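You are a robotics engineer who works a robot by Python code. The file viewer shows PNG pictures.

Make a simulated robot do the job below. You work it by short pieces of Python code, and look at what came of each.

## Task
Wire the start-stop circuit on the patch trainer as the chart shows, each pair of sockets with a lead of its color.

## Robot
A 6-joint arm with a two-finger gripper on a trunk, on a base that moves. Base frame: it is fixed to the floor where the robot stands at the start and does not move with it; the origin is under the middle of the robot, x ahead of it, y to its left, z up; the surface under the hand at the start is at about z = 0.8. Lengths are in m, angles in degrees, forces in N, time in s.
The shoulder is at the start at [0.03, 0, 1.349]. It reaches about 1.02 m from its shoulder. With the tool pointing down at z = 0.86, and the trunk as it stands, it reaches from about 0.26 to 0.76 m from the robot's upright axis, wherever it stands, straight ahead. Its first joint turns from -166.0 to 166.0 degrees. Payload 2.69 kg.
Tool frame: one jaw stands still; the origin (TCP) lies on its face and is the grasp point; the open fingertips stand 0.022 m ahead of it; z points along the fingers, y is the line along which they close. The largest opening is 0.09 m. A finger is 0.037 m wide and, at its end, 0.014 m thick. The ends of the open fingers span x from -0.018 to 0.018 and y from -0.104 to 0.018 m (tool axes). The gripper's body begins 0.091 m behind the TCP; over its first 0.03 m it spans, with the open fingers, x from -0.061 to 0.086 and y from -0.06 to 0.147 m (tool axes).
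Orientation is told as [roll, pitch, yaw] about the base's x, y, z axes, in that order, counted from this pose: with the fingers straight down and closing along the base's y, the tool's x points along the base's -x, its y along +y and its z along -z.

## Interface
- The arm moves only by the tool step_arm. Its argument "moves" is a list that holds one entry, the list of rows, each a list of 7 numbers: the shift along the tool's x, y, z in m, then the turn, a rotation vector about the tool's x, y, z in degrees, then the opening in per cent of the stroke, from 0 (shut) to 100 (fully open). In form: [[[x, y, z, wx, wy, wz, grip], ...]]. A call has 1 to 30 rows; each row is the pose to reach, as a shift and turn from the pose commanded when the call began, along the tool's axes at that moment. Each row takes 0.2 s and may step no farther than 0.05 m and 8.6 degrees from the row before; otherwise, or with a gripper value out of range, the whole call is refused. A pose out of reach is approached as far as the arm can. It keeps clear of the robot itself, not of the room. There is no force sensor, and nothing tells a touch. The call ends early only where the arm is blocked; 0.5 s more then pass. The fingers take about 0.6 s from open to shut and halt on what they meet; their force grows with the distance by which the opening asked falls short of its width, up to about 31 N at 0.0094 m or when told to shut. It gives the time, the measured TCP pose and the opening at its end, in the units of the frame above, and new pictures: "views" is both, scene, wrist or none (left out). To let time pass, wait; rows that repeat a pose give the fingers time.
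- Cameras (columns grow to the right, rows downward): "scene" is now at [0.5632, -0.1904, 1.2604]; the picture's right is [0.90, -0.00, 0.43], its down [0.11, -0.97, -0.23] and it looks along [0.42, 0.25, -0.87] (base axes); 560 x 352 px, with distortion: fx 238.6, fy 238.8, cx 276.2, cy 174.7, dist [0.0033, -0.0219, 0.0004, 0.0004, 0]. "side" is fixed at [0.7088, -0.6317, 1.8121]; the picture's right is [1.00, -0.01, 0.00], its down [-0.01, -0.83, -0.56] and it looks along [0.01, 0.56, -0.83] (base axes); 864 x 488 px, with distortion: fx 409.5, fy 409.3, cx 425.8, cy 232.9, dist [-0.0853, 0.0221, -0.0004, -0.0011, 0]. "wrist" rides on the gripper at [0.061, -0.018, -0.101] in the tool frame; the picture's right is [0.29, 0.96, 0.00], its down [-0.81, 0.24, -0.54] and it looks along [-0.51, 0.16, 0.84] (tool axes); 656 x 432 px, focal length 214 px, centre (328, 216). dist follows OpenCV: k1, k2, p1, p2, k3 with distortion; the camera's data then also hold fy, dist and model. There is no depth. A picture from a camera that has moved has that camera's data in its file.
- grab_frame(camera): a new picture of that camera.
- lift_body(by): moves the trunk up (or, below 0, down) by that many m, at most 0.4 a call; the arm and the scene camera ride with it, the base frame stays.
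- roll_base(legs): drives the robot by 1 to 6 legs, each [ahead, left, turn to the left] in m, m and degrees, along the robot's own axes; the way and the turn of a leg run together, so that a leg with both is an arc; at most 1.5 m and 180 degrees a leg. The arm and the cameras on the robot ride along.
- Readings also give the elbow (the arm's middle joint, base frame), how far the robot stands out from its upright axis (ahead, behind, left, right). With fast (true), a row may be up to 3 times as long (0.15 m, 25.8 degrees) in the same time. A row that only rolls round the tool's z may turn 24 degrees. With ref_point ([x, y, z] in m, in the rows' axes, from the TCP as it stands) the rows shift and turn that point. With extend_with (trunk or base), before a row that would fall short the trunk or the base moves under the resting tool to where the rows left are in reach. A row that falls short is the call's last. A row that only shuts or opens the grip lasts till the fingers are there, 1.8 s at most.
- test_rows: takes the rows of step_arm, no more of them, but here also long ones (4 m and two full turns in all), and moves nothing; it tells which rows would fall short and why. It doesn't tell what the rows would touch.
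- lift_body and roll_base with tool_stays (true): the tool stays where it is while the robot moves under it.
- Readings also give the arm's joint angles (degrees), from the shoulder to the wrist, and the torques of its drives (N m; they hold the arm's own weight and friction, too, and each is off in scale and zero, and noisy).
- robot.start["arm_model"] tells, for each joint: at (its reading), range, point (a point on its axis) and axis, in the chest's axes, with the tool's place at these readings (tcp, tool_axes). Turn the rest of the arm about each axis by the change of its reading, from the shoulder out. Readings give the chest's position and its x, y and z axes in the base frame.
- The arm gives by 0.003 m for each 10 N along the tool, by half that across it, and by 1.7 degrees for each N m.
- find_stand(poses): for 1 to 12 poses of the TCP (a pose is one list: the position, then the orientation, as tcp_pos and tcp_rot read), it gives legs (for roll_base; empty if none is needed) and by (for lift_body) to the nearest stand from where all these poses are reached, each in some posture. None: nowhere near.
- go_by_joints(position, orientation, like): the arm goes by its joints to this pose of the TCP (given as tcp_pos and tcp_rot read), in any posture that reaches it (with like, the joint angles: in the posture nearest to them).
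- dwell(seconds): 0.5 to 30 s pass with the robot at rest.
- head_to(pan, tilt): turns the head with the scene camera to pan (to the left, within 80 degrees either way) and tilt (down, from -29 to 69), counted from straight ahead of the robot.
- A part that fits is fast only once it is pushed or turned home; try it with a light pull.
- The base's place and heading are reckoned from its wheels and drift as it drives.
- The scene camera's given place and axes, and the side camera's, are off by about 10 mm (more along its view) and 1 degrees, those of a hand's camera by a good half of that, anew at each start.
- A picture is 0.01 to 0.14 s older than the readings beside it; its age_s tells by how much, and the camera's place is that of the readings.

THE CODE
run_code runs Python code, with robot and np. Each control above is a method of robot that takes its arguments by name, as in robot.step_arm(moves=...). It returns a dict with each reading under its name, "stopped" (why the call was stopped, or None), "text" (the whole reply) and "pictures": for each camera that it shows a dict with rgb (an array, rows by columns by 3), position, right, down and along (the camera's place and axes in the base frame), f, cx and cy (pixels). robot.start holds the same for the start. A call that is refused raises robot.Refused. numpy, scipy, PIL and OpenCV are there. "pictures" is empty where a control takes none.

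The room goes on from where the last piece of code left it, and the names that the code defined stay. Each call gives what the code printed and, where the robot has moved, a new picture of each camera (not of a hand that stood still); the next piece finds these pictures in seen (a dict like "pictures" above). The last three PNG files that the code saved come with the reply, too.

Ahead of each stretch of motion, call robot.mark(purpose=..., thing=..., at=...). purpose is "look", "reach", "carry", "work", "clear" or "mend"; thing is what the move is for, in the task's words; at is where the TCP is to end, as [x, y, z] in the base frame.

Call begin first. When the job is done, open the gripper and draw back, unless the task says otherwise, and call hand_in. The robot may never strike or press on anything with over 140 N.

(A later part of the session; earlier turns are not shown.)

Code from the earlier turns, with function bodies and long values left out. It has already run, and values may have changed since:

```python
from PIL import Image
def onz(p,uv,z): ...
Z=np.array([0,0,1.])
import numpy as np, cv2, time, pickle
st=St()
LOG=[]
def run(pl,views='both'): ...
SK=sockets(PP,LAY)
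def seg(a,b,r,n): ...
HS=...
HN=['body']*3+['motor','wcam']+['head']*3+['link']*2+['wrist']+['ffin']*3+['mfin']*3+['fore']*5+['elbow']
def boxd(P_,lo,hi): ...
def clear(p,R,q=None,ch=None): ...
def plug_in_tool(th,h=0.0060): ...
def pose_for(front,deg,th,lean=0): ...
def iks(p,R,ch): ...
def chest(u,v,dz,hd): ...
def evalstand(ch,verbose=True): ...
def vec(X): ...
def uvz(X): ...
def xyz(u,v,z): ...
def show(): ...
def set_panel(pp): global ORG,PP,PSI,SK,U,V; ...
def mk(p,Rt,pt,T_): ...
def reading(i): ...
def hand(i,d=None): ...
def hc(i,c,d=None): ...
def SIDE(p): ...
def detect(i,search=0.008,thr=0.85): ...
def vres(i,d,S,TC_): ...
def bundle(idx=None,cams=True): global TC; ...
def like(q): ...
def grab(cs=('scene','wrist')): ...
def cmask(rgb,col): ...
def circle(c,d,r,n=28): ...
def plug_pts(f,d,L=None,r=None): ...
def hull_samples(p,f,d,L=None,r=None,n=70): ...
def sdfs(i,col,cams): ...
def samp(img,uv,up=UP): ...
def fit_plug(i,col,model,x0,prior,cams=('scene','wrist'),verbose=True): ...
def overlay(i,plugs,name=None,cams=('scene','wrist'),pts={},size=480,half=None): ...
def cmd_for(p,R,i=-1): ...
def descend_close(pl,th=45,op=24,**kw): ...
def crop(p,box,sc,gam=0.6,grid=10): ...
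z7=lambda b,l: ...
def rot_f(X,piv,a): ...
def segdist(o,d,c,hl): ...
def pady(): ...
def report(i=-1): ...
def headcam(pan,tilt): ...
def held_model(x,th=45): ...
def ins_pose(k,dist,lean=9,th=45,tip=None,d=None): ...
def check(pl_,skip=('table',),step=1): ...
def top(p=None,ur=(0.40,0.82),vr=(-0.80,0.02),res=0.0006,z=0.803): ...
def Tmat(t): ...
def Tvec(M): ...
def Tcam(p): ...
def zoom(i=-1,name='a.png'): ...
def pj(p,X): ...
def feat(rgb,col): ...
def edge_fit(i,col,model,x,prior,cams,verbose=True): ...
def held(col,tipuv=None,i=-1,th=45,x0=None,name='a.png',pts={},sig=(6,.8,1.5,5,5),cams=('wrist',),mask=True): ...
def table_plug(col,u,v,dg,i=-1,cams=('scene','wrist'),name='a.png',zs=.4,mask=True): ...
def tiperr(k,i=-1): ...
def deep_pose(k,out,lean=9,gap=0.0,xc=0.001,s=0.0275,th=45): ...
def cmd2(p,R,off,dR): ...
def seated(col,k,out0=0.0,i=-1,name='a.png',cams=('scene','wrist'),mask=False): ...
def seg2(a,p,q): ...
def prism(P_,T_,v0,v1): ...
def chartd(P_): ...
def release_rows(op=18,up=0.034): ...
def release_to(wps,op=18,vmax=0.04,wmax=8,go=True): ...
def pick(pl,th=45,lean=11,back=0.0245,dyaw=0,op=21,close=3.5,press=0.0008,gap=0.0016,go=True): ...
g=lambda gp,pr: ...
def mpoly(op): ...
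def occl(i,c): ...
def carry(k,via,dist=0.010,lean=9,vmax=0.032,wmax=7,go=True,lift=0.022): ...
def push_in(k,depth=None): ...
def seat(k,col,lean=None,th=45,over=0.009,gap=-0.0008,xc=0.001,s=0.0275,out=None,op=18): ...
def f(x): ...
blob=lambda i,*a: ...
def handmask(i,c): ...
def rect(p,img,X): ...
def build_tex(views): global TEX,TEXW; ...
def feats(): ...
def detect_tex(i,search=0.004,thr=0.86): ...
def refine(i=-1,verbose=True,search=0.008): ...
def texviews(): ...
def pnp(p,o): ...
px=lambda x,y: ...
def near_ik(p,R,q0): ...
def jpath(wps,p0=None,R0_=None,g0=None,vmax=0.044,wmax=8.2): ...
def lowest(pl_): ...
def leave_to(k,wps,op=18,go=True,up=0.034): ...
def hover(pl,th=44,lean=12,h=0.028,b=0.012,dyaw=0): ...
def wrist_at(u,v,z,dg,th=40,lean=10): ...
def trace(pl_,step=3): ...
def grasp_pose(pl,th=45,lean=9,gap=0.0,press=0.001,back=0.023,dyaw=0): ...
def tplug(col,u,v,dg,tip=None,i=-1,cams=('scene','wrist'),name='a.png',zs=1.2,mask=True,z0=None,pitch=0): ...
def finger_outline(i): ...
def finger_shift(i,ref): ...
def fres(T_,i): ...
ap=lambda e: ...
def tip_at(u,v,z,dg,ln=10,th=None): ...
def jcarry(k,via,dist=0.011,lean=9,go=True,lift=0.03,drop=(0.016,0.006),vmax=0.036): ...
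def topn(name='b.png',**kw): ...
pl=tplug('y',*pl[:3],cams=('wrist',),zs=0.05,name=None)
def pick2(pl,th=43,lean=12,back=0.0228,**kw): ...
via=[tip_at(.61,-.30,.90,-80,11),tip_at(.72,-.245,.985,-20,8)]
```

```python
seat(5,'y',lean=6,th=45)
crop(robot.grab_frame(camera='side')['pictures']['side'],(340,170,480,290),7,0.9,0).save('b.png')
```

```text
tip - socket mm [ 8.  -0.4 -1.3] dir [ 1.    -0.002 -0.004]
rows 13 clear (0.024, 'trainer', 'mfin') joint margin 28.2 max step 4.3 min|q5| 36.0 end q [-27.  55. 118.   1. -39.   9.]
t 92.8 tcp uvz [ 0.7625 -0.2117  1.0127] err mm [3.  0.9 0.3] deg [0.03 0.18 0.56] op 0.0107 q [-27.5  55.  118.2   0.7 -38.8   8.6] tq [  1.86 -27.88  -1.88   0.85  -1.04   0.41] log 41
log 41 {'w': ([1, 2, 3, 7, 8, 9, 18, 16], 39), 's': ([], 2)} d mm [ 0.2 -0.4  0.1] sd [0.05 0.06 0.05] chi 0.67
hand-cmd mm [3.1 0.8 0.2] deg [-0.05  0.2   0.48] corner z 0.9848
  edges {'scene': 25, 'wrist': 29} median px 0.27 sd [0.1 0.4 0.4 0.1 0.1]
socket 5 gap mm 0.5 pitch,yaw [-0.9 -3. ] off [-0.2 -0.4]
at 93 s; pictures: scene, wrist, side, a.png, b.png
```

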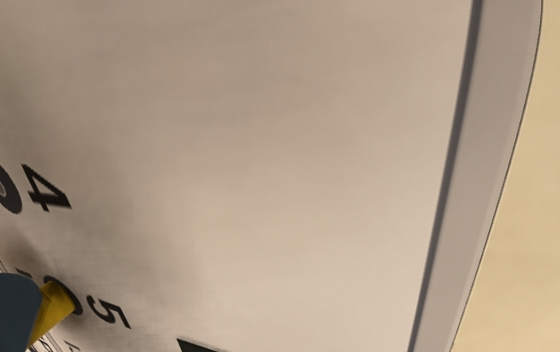

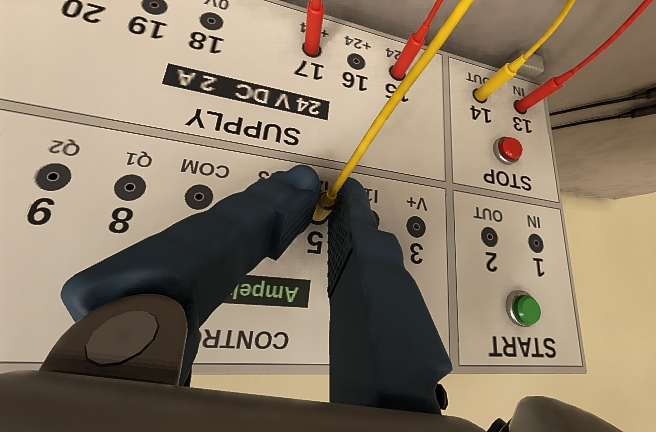

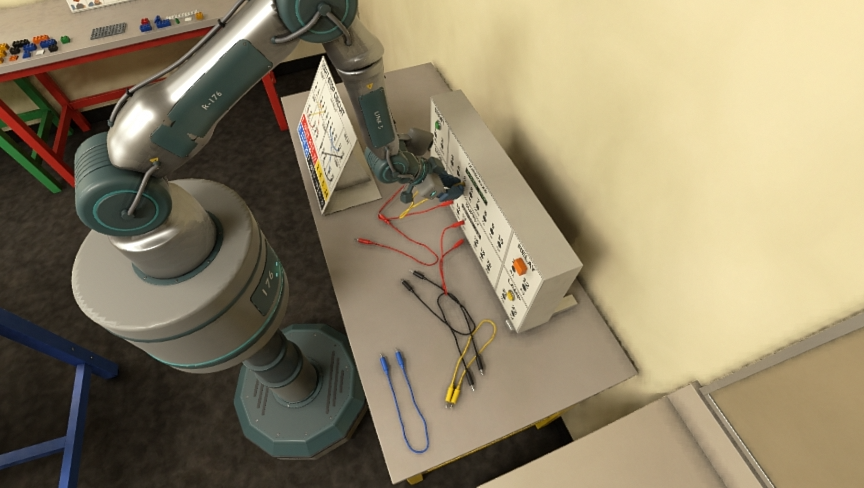

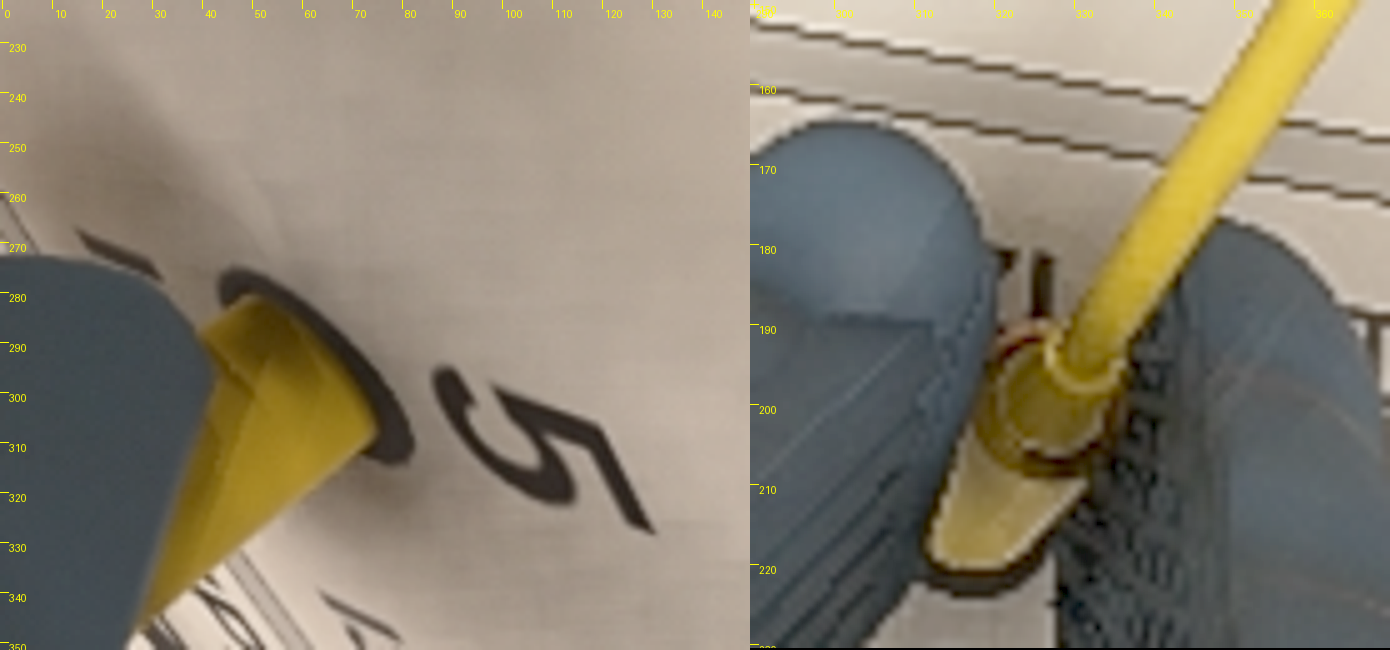

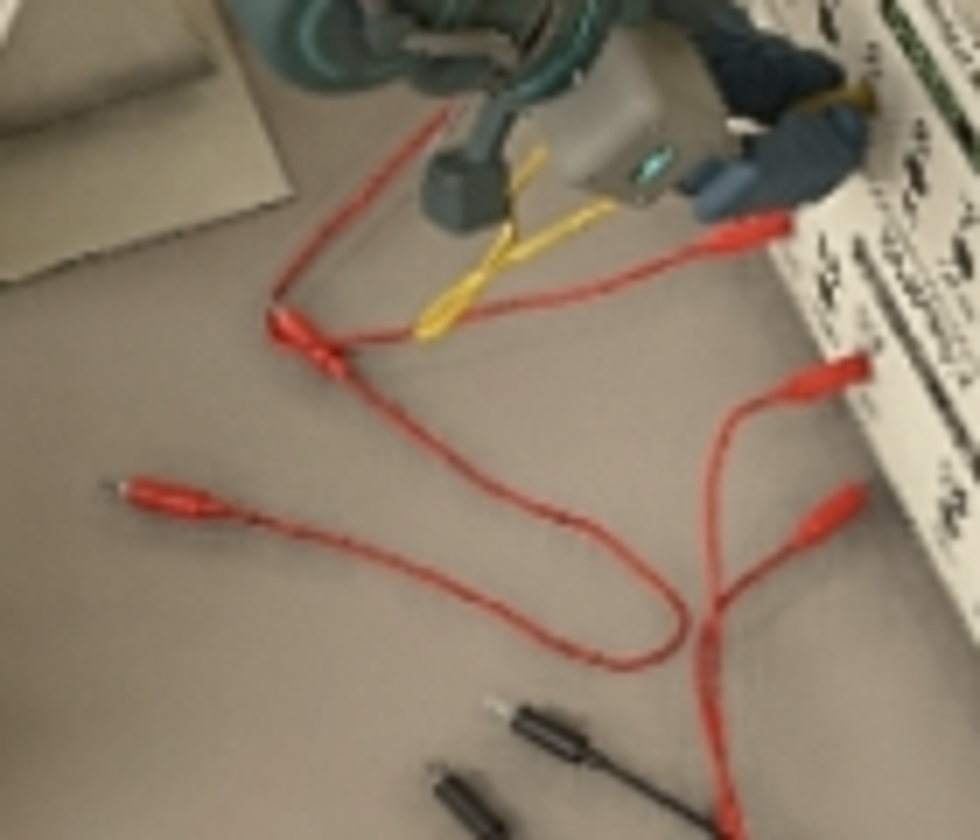

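```python
lib=r'''
CAB={}
def cabclear(p,R):
    P_=uvz(p+HS[:,:3]@R.T);best=(9,)
    for n,L in CAB.items():
        L=np.array(L);Q=np.concatenate([np.linspace(L[j],L[j+1],12) for j in range(len(L)-1)])
        d=np.linalg.norm(P_[:,None]-Q[None],axis=2).min(1)-HS[:,3];best=min(best,(round(float(d.min()),3),n,HN[int(d.argmin())]))
    return best
'''
open('lib12.py','a').write(lib);exec(lib)
sdp=SIDE(robot.grab_frame(camera='side')['pictures']['side'])
print(uvz(onz(sdp,(340+428/7,170+335/7),.82)),uvz(onz(sdp,(340+500/7,170+265/7),.87)))
CAB['y1']=[(.752,-.216,1.004),(.725,-.2,.975),(.66,-.14,.87),(.625,-.12,.82)]
pl=(.501,-.143,146)
for th in(30,35,40,43):
    ph,Rh=hover(pl,th=th,lean=12);p,R=grasp_pose(pl,th=th,lean=12);s=iks(p,R,st.ch);print(th,s[0].round(0),clear(p,R,s[0],st.ch),clear(ph,Rh),cabclear(p,R),cabclear(ph,Rh))
ph,Rh=hover(pl,th=36,lean=12,b=0.004)
wps=[(*wrist_at(.58,-.27,1.22,25,40,8),19),(*wrist_at(.60,-.29,1.15,100,38,10),19),(ph+0.04*Z,Rh,19),(ph,Rh,19)]
pl_=leave_to(5,wps,go=False);trace(pl_);print(min(cabclear(p,R) for p,R,g in pl_[6:]))
```

```text
[ 0.6429 -0.1282  0.82  ] [ 0.6728 -0.141   0.87  ]
30 [ -32.   78.   95. -158.  -39.   28.] (0.023, 'table', 'mfin') (0.045, 'plug5', 'wrist') (0.033, 'y1', 'wcam') (0.034, 'y1', 'wcam')
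35 [ -30.   80.   91. -157.  -45.   26.] (0.022, 'table', 'mfin') (0.025, 'plug5', 'wrist') (0.014, 'y1', 'wrist') (0.026, 'y1', 'wrist')
40 [ -28.   82.   87. -156.  -51.   25.] (0.012, 'plug5', 'wrist') (0.007, 'plug5', 'wrist') (-0.004, 'y1', 'wrist') (0.008, 'y1', 'wrist')
43 [ -28.   83.   85. -156.  -55.   24.] (0.004, 'plug5', 'wrist') (-0.003, 'plug5', 'wrist') (-0.013, 'y1', 'wrist') (-0.001, 'y1', 'wrist')
rows 20 clear (0.028, 'plug5', 'wrist') joint margin 6.4 max step 21.2 min|q5| 34.0 end q [ -29.   76.   93. -157.  -47.   26.]
lowest finger z 0.872
0 [ 0.759 -0.213  1.012] [-27.  55. 118.   1. -39.   9.] (0.005, 'plug5', 'ffin')
3 [ 0.742 -0.211  1.045] [-25.  49. 123.  -8. -36.  12.] (0.041, 'plug5', 'mfin')
6 [ 0.705 -0.178  1.037] [-22.  49. 123. -41. -34.  20.] (0.04, 'plug5', 'mfin')
9 [ 0.66  -0.152  1.021] [-21.  51. 122. -67. -36.  21.] (0.058, 'plug5', 'mfin')
12 [ 0.605 -0.14   0.994] [-20.  55. 119. -92. -38.  22.] (0.088, 'plug5', 'mfin')
15 [ 0.546 -0.148  0.966] [ -20.   59.  116. -116.  -41.   23.] (0.114, 'plug5', 'body')
18 [ 0.514 -0.156  0.944] [ -23.   63.  110. -138.  -44.   24.] (0.105, 'trainer', 'wrist')
21 [ 0.517 -0.159  0.905] [ -29.   69.   99. -157.  -48.   26.] (0.057, 'plug5', 'wrist')
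23 [ 0.521 -0.159  0.855] [ -29.   76.   93. -157.  -47.   26.] (0.028, 'plug5', 'wrist')
(0.027, 'y1', 'wrist')
at 93 s; pictures: none, as the robot has not moved
```

```python
src=open('lib9.py').read().replace("(home-0.0022*U,Rb,0)","(home-0.0016*U,Rb,0)");open('lib9.py','w').write(src);exec(src[src.index('def push_in'):])
ph,Rh=hover(pl,th=35,lean=12,b=0.004)
wps=[(*wrist_at(.58,-.27,1.22,25,40,8),19),(*wrist_at(.60,-.29,1.15,100,38,10),19),(ph+0.04*Z,Rh,19),(ph,Rh,19)]
robot.mark(purpose='reach',thing='third red lead, first plug',at=(ph-0.028*Z).tolist())
pl_=leave_to(5,wps)
pl=tplug('r',*pl,cams=('wrist',),zs=0.05)
crop(st.pics['wrist'],(0,0,300,180),4,0.8,0).save('b.png')
```

```text
rows 20 clear (0.031, 'plug5', 'wrist') joint margin 6.2 max step 21.3 min|q5| 34.0 end q [ -30.   76.   94. -158.  -46.   26.]
lowest finger z 0.872
t 98.2 tcp uvz [ 0.5206 -0.1604  0.8548] err mm [ 0.3 -1.6  0. ] deg [0.04 0.6  0.1 ] op 0.0169 q [ -29.8   76.    94.  -157.7  -46.    26.7] tq [ -0.66 -30.45  -2.89   0.33  -1.86   0.32] log 42
log 42 {'w': ([], 0), 's': ([], 0)} d mm [0. 0. 0.] sd [0.7 0.7 0.7] chi None
hand-cmd mm [ 1.2 -1.7  0.1] deg [0.   0.55 0.09] corner z 0.8277
  edges {'wrist': 75} median px 0.11 sd [0.2 0.1 0.2 0.1 0. ]
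plug u,v,dir,z [  0.502   -0.1492 145.0599   0.8066] moved [ 1.  -6.2 -0.9  0.  -0. ]
at 98 s; pictures: scene, wrist, side, a.png, b.png
```

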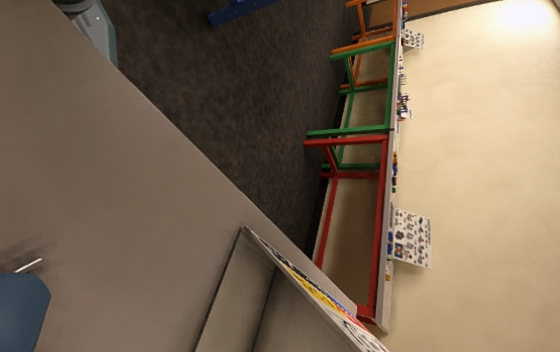

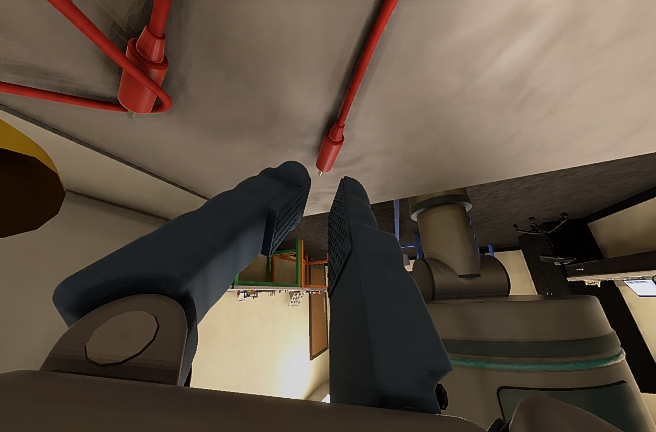

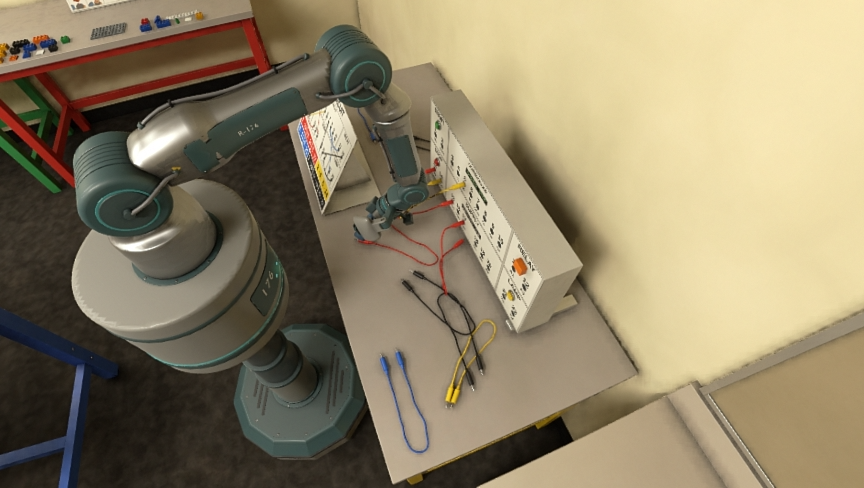

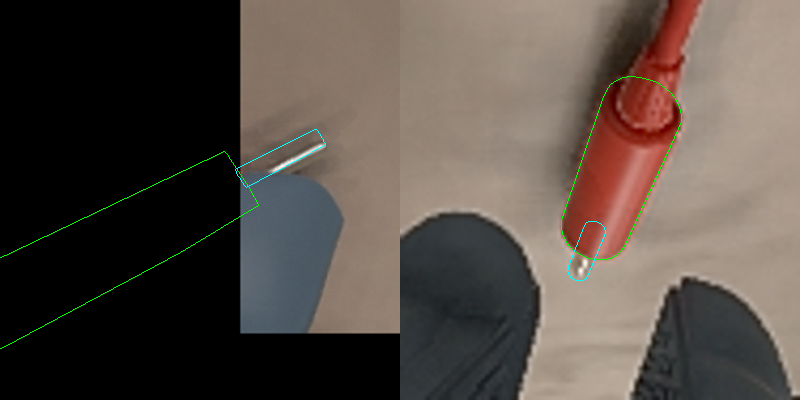

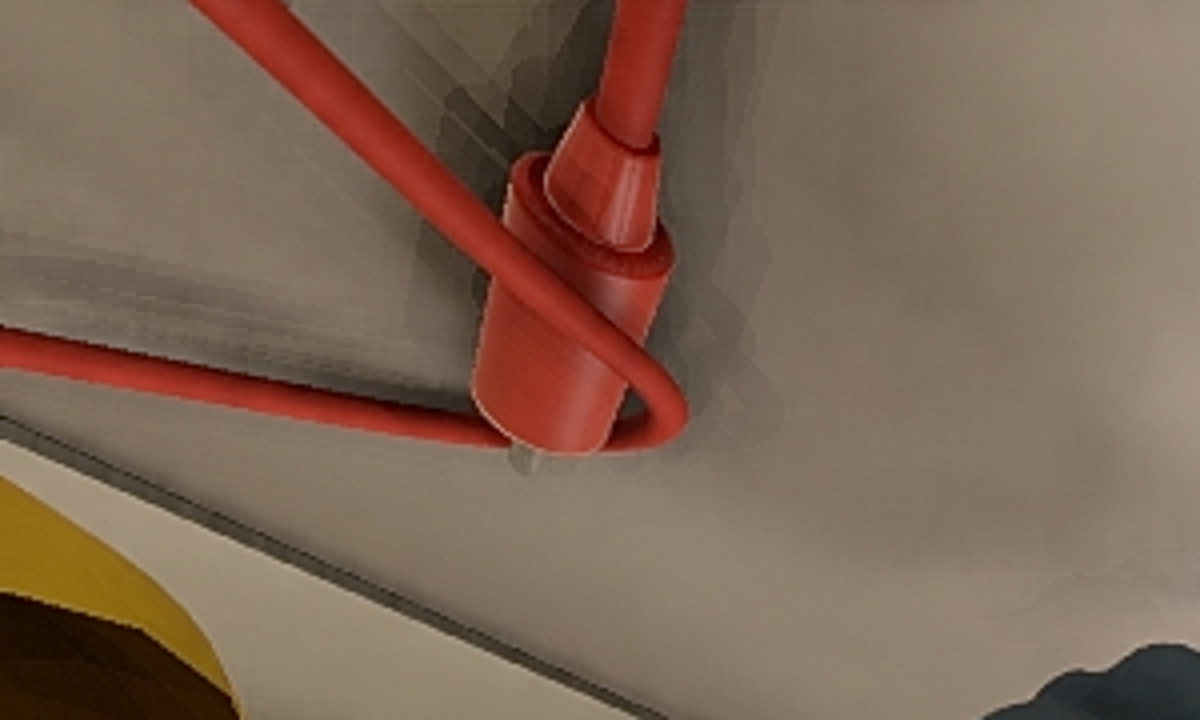

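```python
pick2(pl,th=36,lean=12,back=0.0238)
```

```text
rows 6 clear (0.02, 'table', 'mfin') joint margin 7.3 max step 1.5 min|q5| 45.0 end q [ -29.   80.   91. -156.  -45.   25.]
t 99.9 tcp uvz [ 0.5187 -0.1595  0.8267] err mm [-0.2  0.8  1.3] deg [ 0.23 -0.08 -0.03] op 0.0079 q [ -29.3   79.8   91.4 -155.7  -44.9   25.2] tq [ -0.52 -28.57  -3.01  -0.11  -1.83   0.37] log 43
log 43 {'w': ([], 0), 's': ([], 0)} d mm [0. 0. 0.] sd [0.7 0.7 0.7] chi None
hand-cmd mm [0.1 1.1 0.7] deg [ 0.15 -0.02  0.02] corner z 0.7988
at 100 s; pictures: scene, wrist, side, a.png
```

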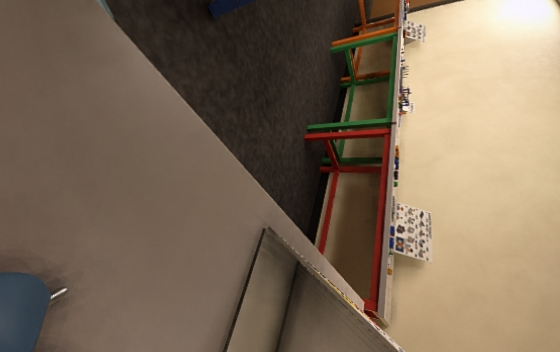

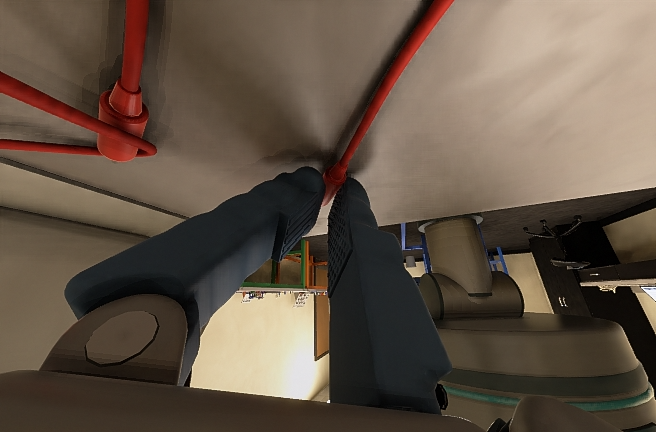

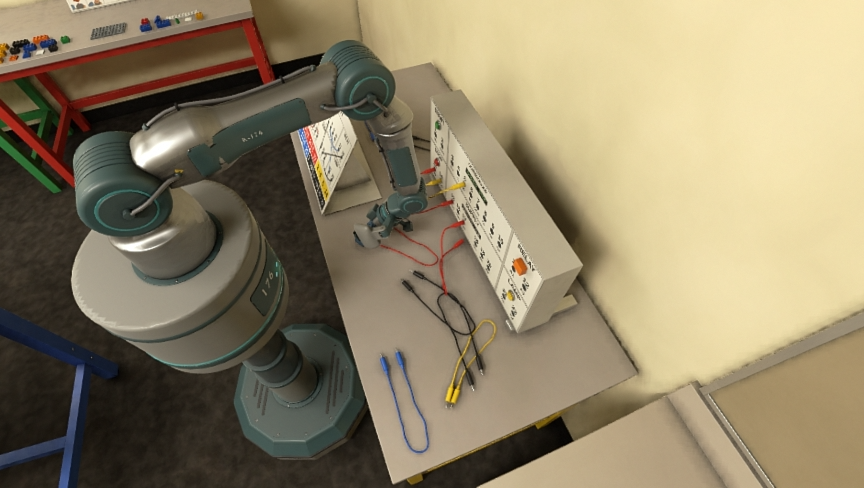

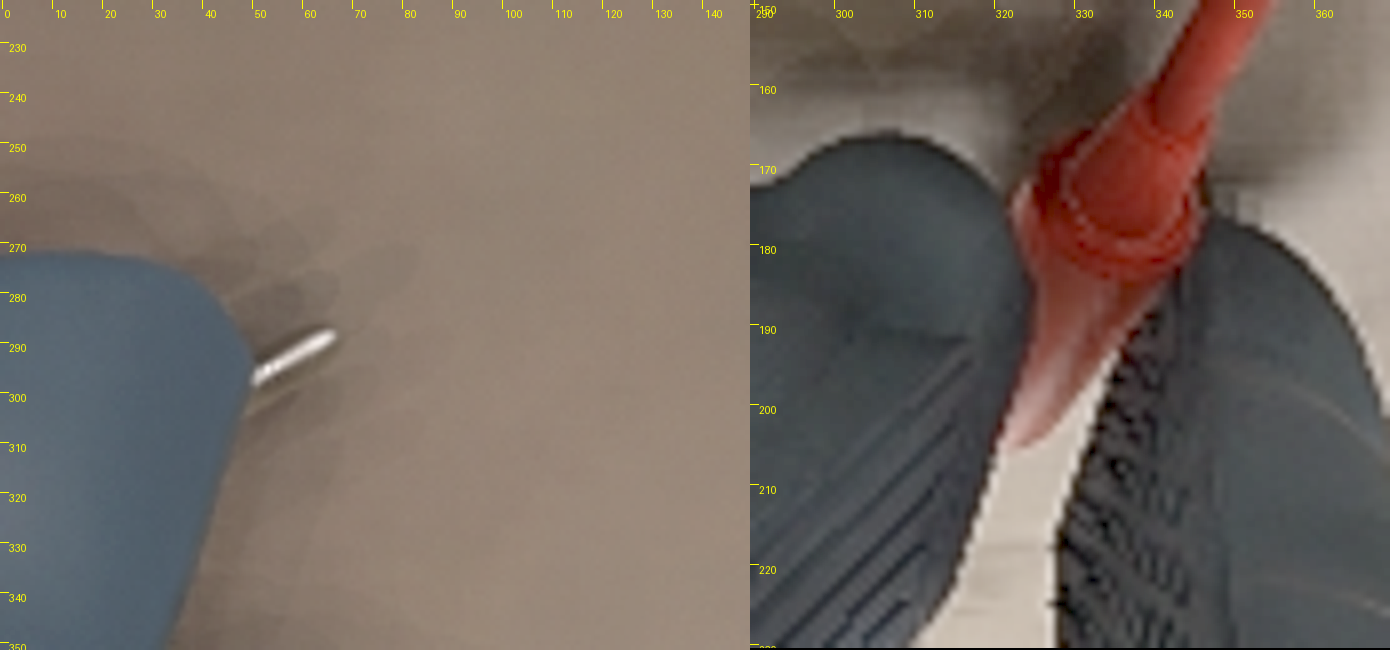

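```python
sp=robot.grab_frame(camera='side')['pictures']['side']
Image.fromarray(sp['rgb']).crop((200,60,720,400)).resize((1560,1020),Image.BICUBIC).save('c.png')
topn()
zoom()
show()
```

```text
t 99.9 tcp uvz [ 0.5187 -0.1595  0.8267] err mm [-0.2  0.8  1.3] deg [ 0.23 -0.08 -0.03] op 0.0079 q [ -29.3   79.8   91.4 -155.7  -44.9   25.2] tq [ -0.52 -28.57  -3.01  -0.11  -1.83   0.37] log 43
at 100 s; pictures: c.png, b.png, a.png
```

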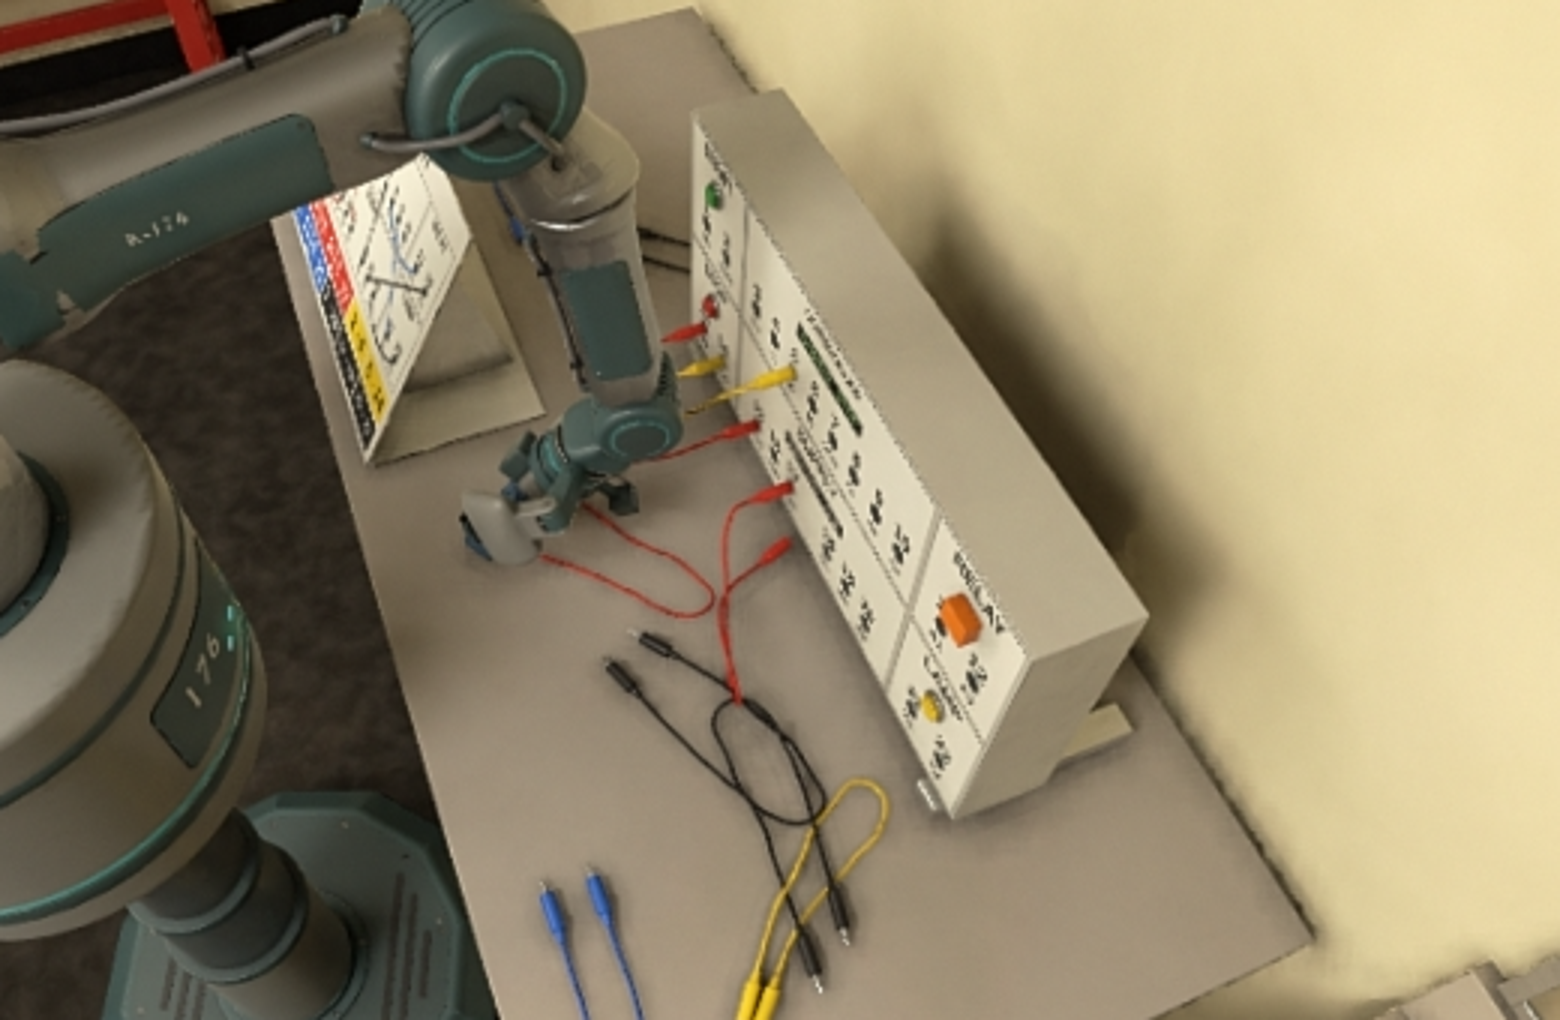

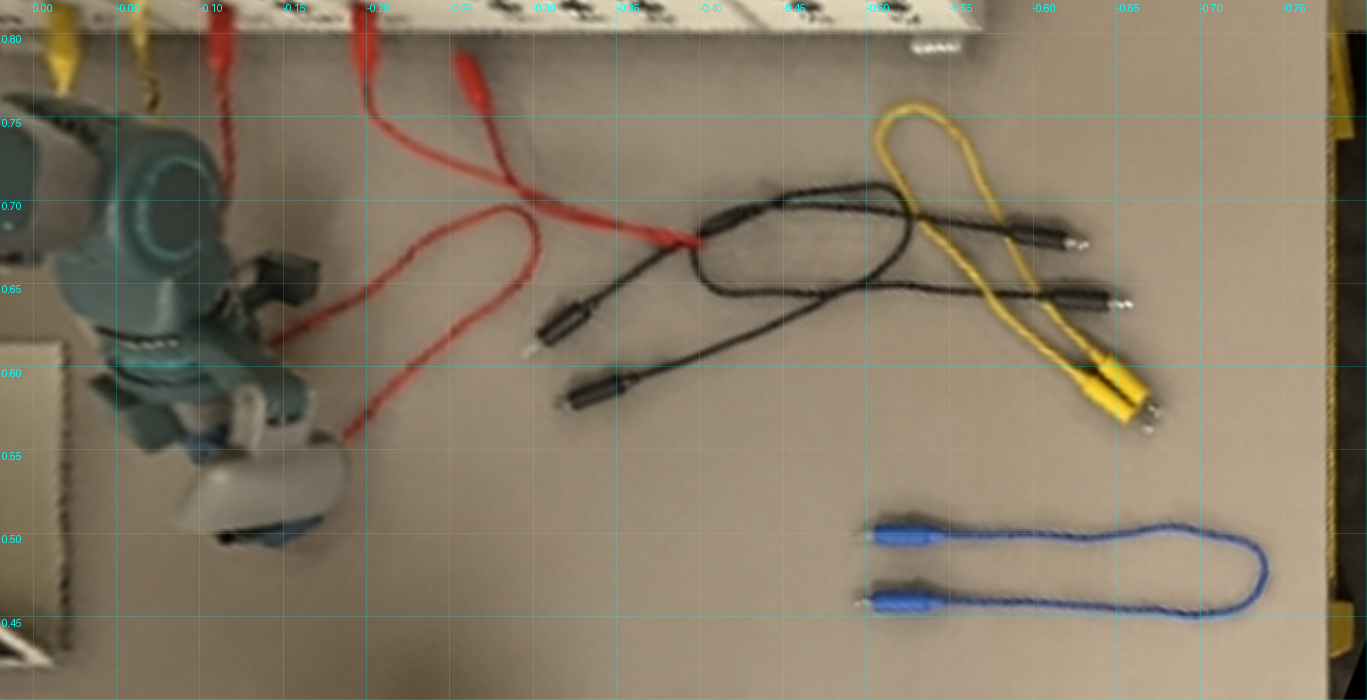

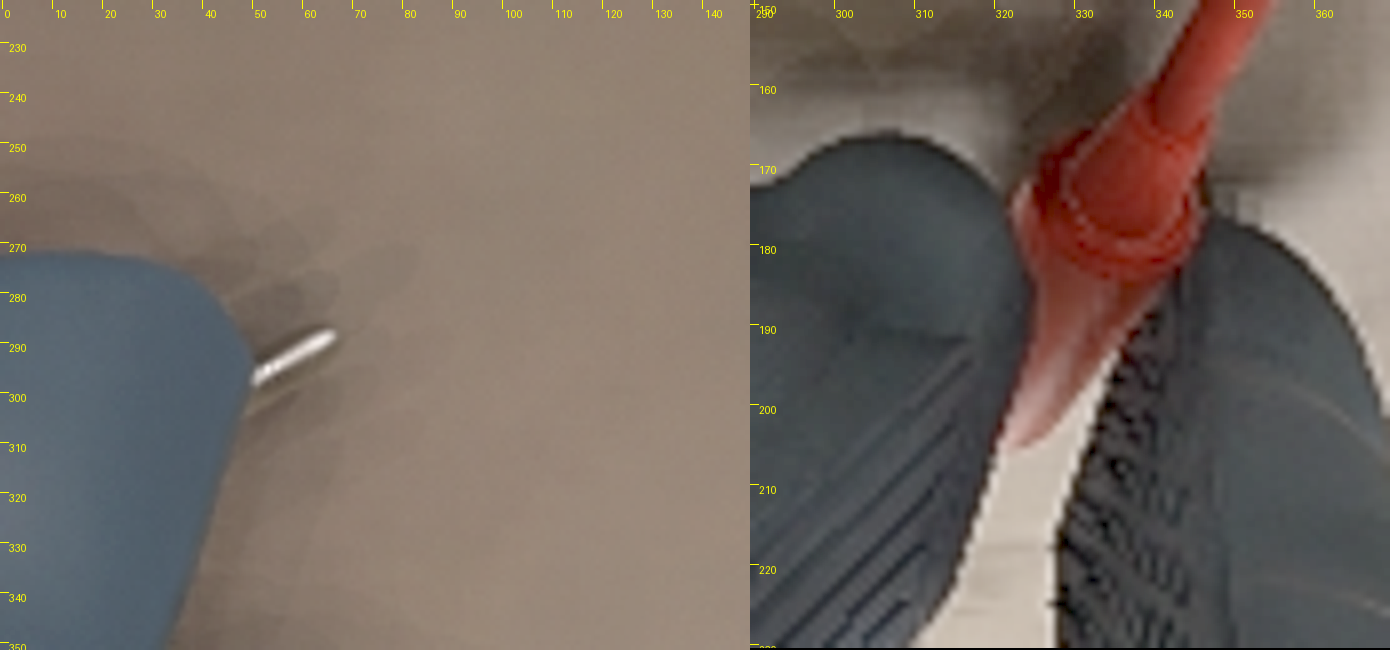

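```python
held('r',(58,288.5),th=36)
print('room',(st.tip-[-.018,0,.022])@st.d)
Image.fromarray(LOG[-1]['pics']['wrist']['rgb']).resize((1312,864),Image.BICUBIC).save('b.png')
Image.fromarray(LOG[42]['pics']['wrist']['rgb']).resize((1312,864),Image.BICUBIC).save('c.png')
```

```text
edges {'wrist': 33} median px 0.22 sd [0.1 0.2 0.3 0.7 0.3]
held x [-3.3  0.2  4.1 -0.3 -3.4] tip [-0.0155 -0.0069  0.0331] world tip [ 0.4948 -0.1383  0.8072] dir [-0.7852  0.6187 -0.0242]
room 0.005016378684344145
at 100 s; pictures: a.png, b.png, c.png
```

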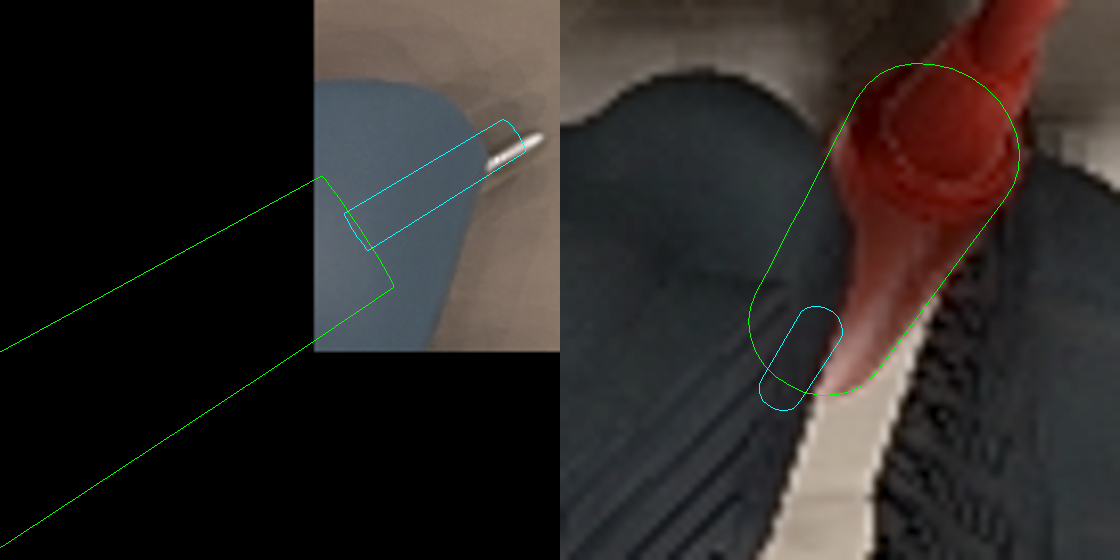

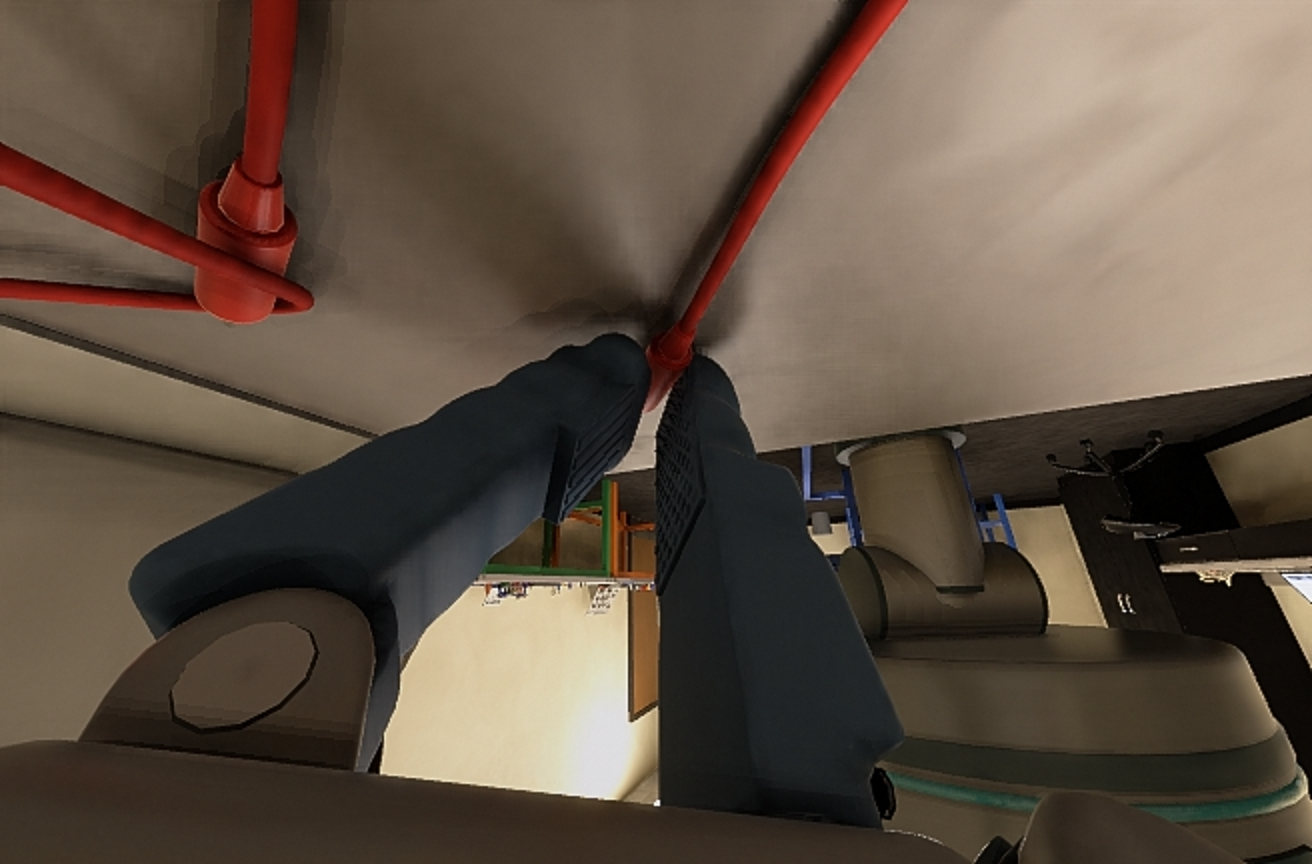

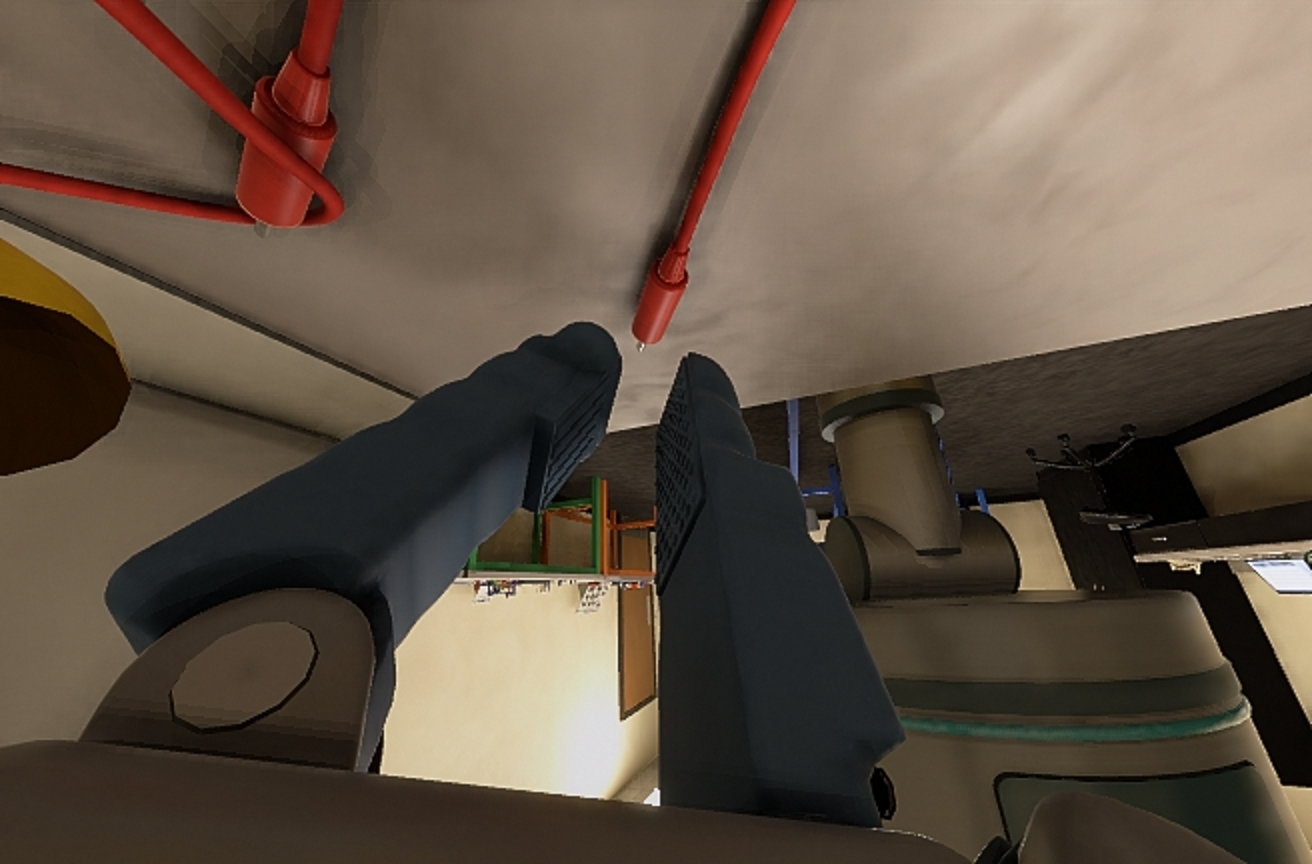

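```python
wp=[(st.cp+0.035*Z,st.cR,st.g),tip_at(0.51,-0.21,0.93,120,10),tip_at(0.545,-0.36,1.0,60,8),tip_at(0.56,-0.555,0.99,5,6)]
pl_=jpath(wp,vmax=0.036);check(pl_);trace(pl_)
print([cabclear(p,R) for p,R,g in pl_[::3]])
pi_,Ri=ins_pose(16,0.0,3,36);print(clear(pi_,Ri,near_ik(pi_,Ri,st.q),st.ch),near_ik(pi_,Ri,st.q))
for ln in(-4,0,3,6):
    p,R=deep_pose(16,0,ln);print(ln,clear(p,R,near_ik(p,R,st.q),st.ch),cabclear(p,R),near_ik(p,R,st.q).round())
```

```text
rows 20 clear (0.028, 'plug5', 'wrist') joint margin 7.6 max step 7.3 min|q5| 37.0 end q [ 32.  51. 129. -66. -37.  10.]
0 [ 0.52  -0.16   0.843] [ -29.   78.   93. -156.  -46.   25.] (0.028, 'plug5', 'wrist')
3 [ 0.523 -0.213  0.928] [ -18.   65.  106. -150.  -44.   24.] (0.088, 'trainer', 'wrist')
6 [ 0.521 -0.278  0.977] [  -4.   57.  116. -138.  -42.   23.] (0.112, 'chest', 'head')
9 [ 0.521 -0.336  1.008] [   8.   52.  123. -124.  -40.   21.] (0.098, 'chest', 'head')
12 [ 0.527 -0.397  1.018] [  18.   50.  127. -108.  -38.   18.] (0.09, 'chest', 'head')
15 [ 0.534 -0.469  1.016] [ 26.  50. 128. -89. -37.  15.] (0.1, 'chest', 'head')
18 [ 0.529 -0.542  1.01 ] [ 32.  51. 129. -69. -37.  11.] (0.122, 'chest', 'head')
19 [ 0.528 -0.553  1.008] [ 32.  51. 129. -66. -37.  10.] (0.126, 'chest', 'head')
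[(0.023, 'y1', 'wrist'), (0.094, 'y1', 'body'), (0.159, 'y1', 'mfin'), (0.216, 'y1', 'mfin'), (0.276, 'y1', 'mfin'), (0.327, 'y1', 'ffin'), (0.365, 'y1', 'head')]
(0.006, 'plug5', 'motor') [-29.2181  71.2038 103.5231   1.7721 -31.4545   5.0282]
-4 (0.004, 'plug17', 'mfin') (-0.016, 'y1', 'body') [-34.  76. 103.  18. -44.  -6.]
0 (0.002, 'plug17', 'mfin') (-0.015, 'y1', 'body') [-32.  75. 104.  12. -44.   0.]
3 (-0.0, 'plug17', 'mfin') (-0.014, 'y1', 'body') [-31.  75. 104.   8. -45.   4.]
6 (-0.002, 'plug17', 'mfin') (-0.013, 'y1', 'ffin') [-30.  75. 104.   4. -45.   9.]
at 100 s; pictures: none, as the robot has not moved
```

```python
robot.mark(purpose='carry',thing='red lead for 1-16, drawn clear of the 13-15 lead',at=[float(a) for a in pl_[-1][0]])
run(pl_);show();topn()
sp=robot.grab_frame(camera='side')['pictures']['side']
Image.fromarray(sp['rgb']).crop((250,100,620,400)).resize((1480,1200),Image.BICUBIC).save('c.png')
```

```text
t 105.2 tcp uvz [ 0.5272 -0.5515  1.0083] err mm [-0.4  1.3  0. ] deg [-0.    0.17  0.  ] op 0.0079 q [ 31.5  50.5 130.  -64.1 -36.6   9.3] tq [  0.15 -24.94  -2.31   0.49  -2.1    0.34] log 44
at 105 s; pictures: scene, wrist, side, b.png, c.png
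```

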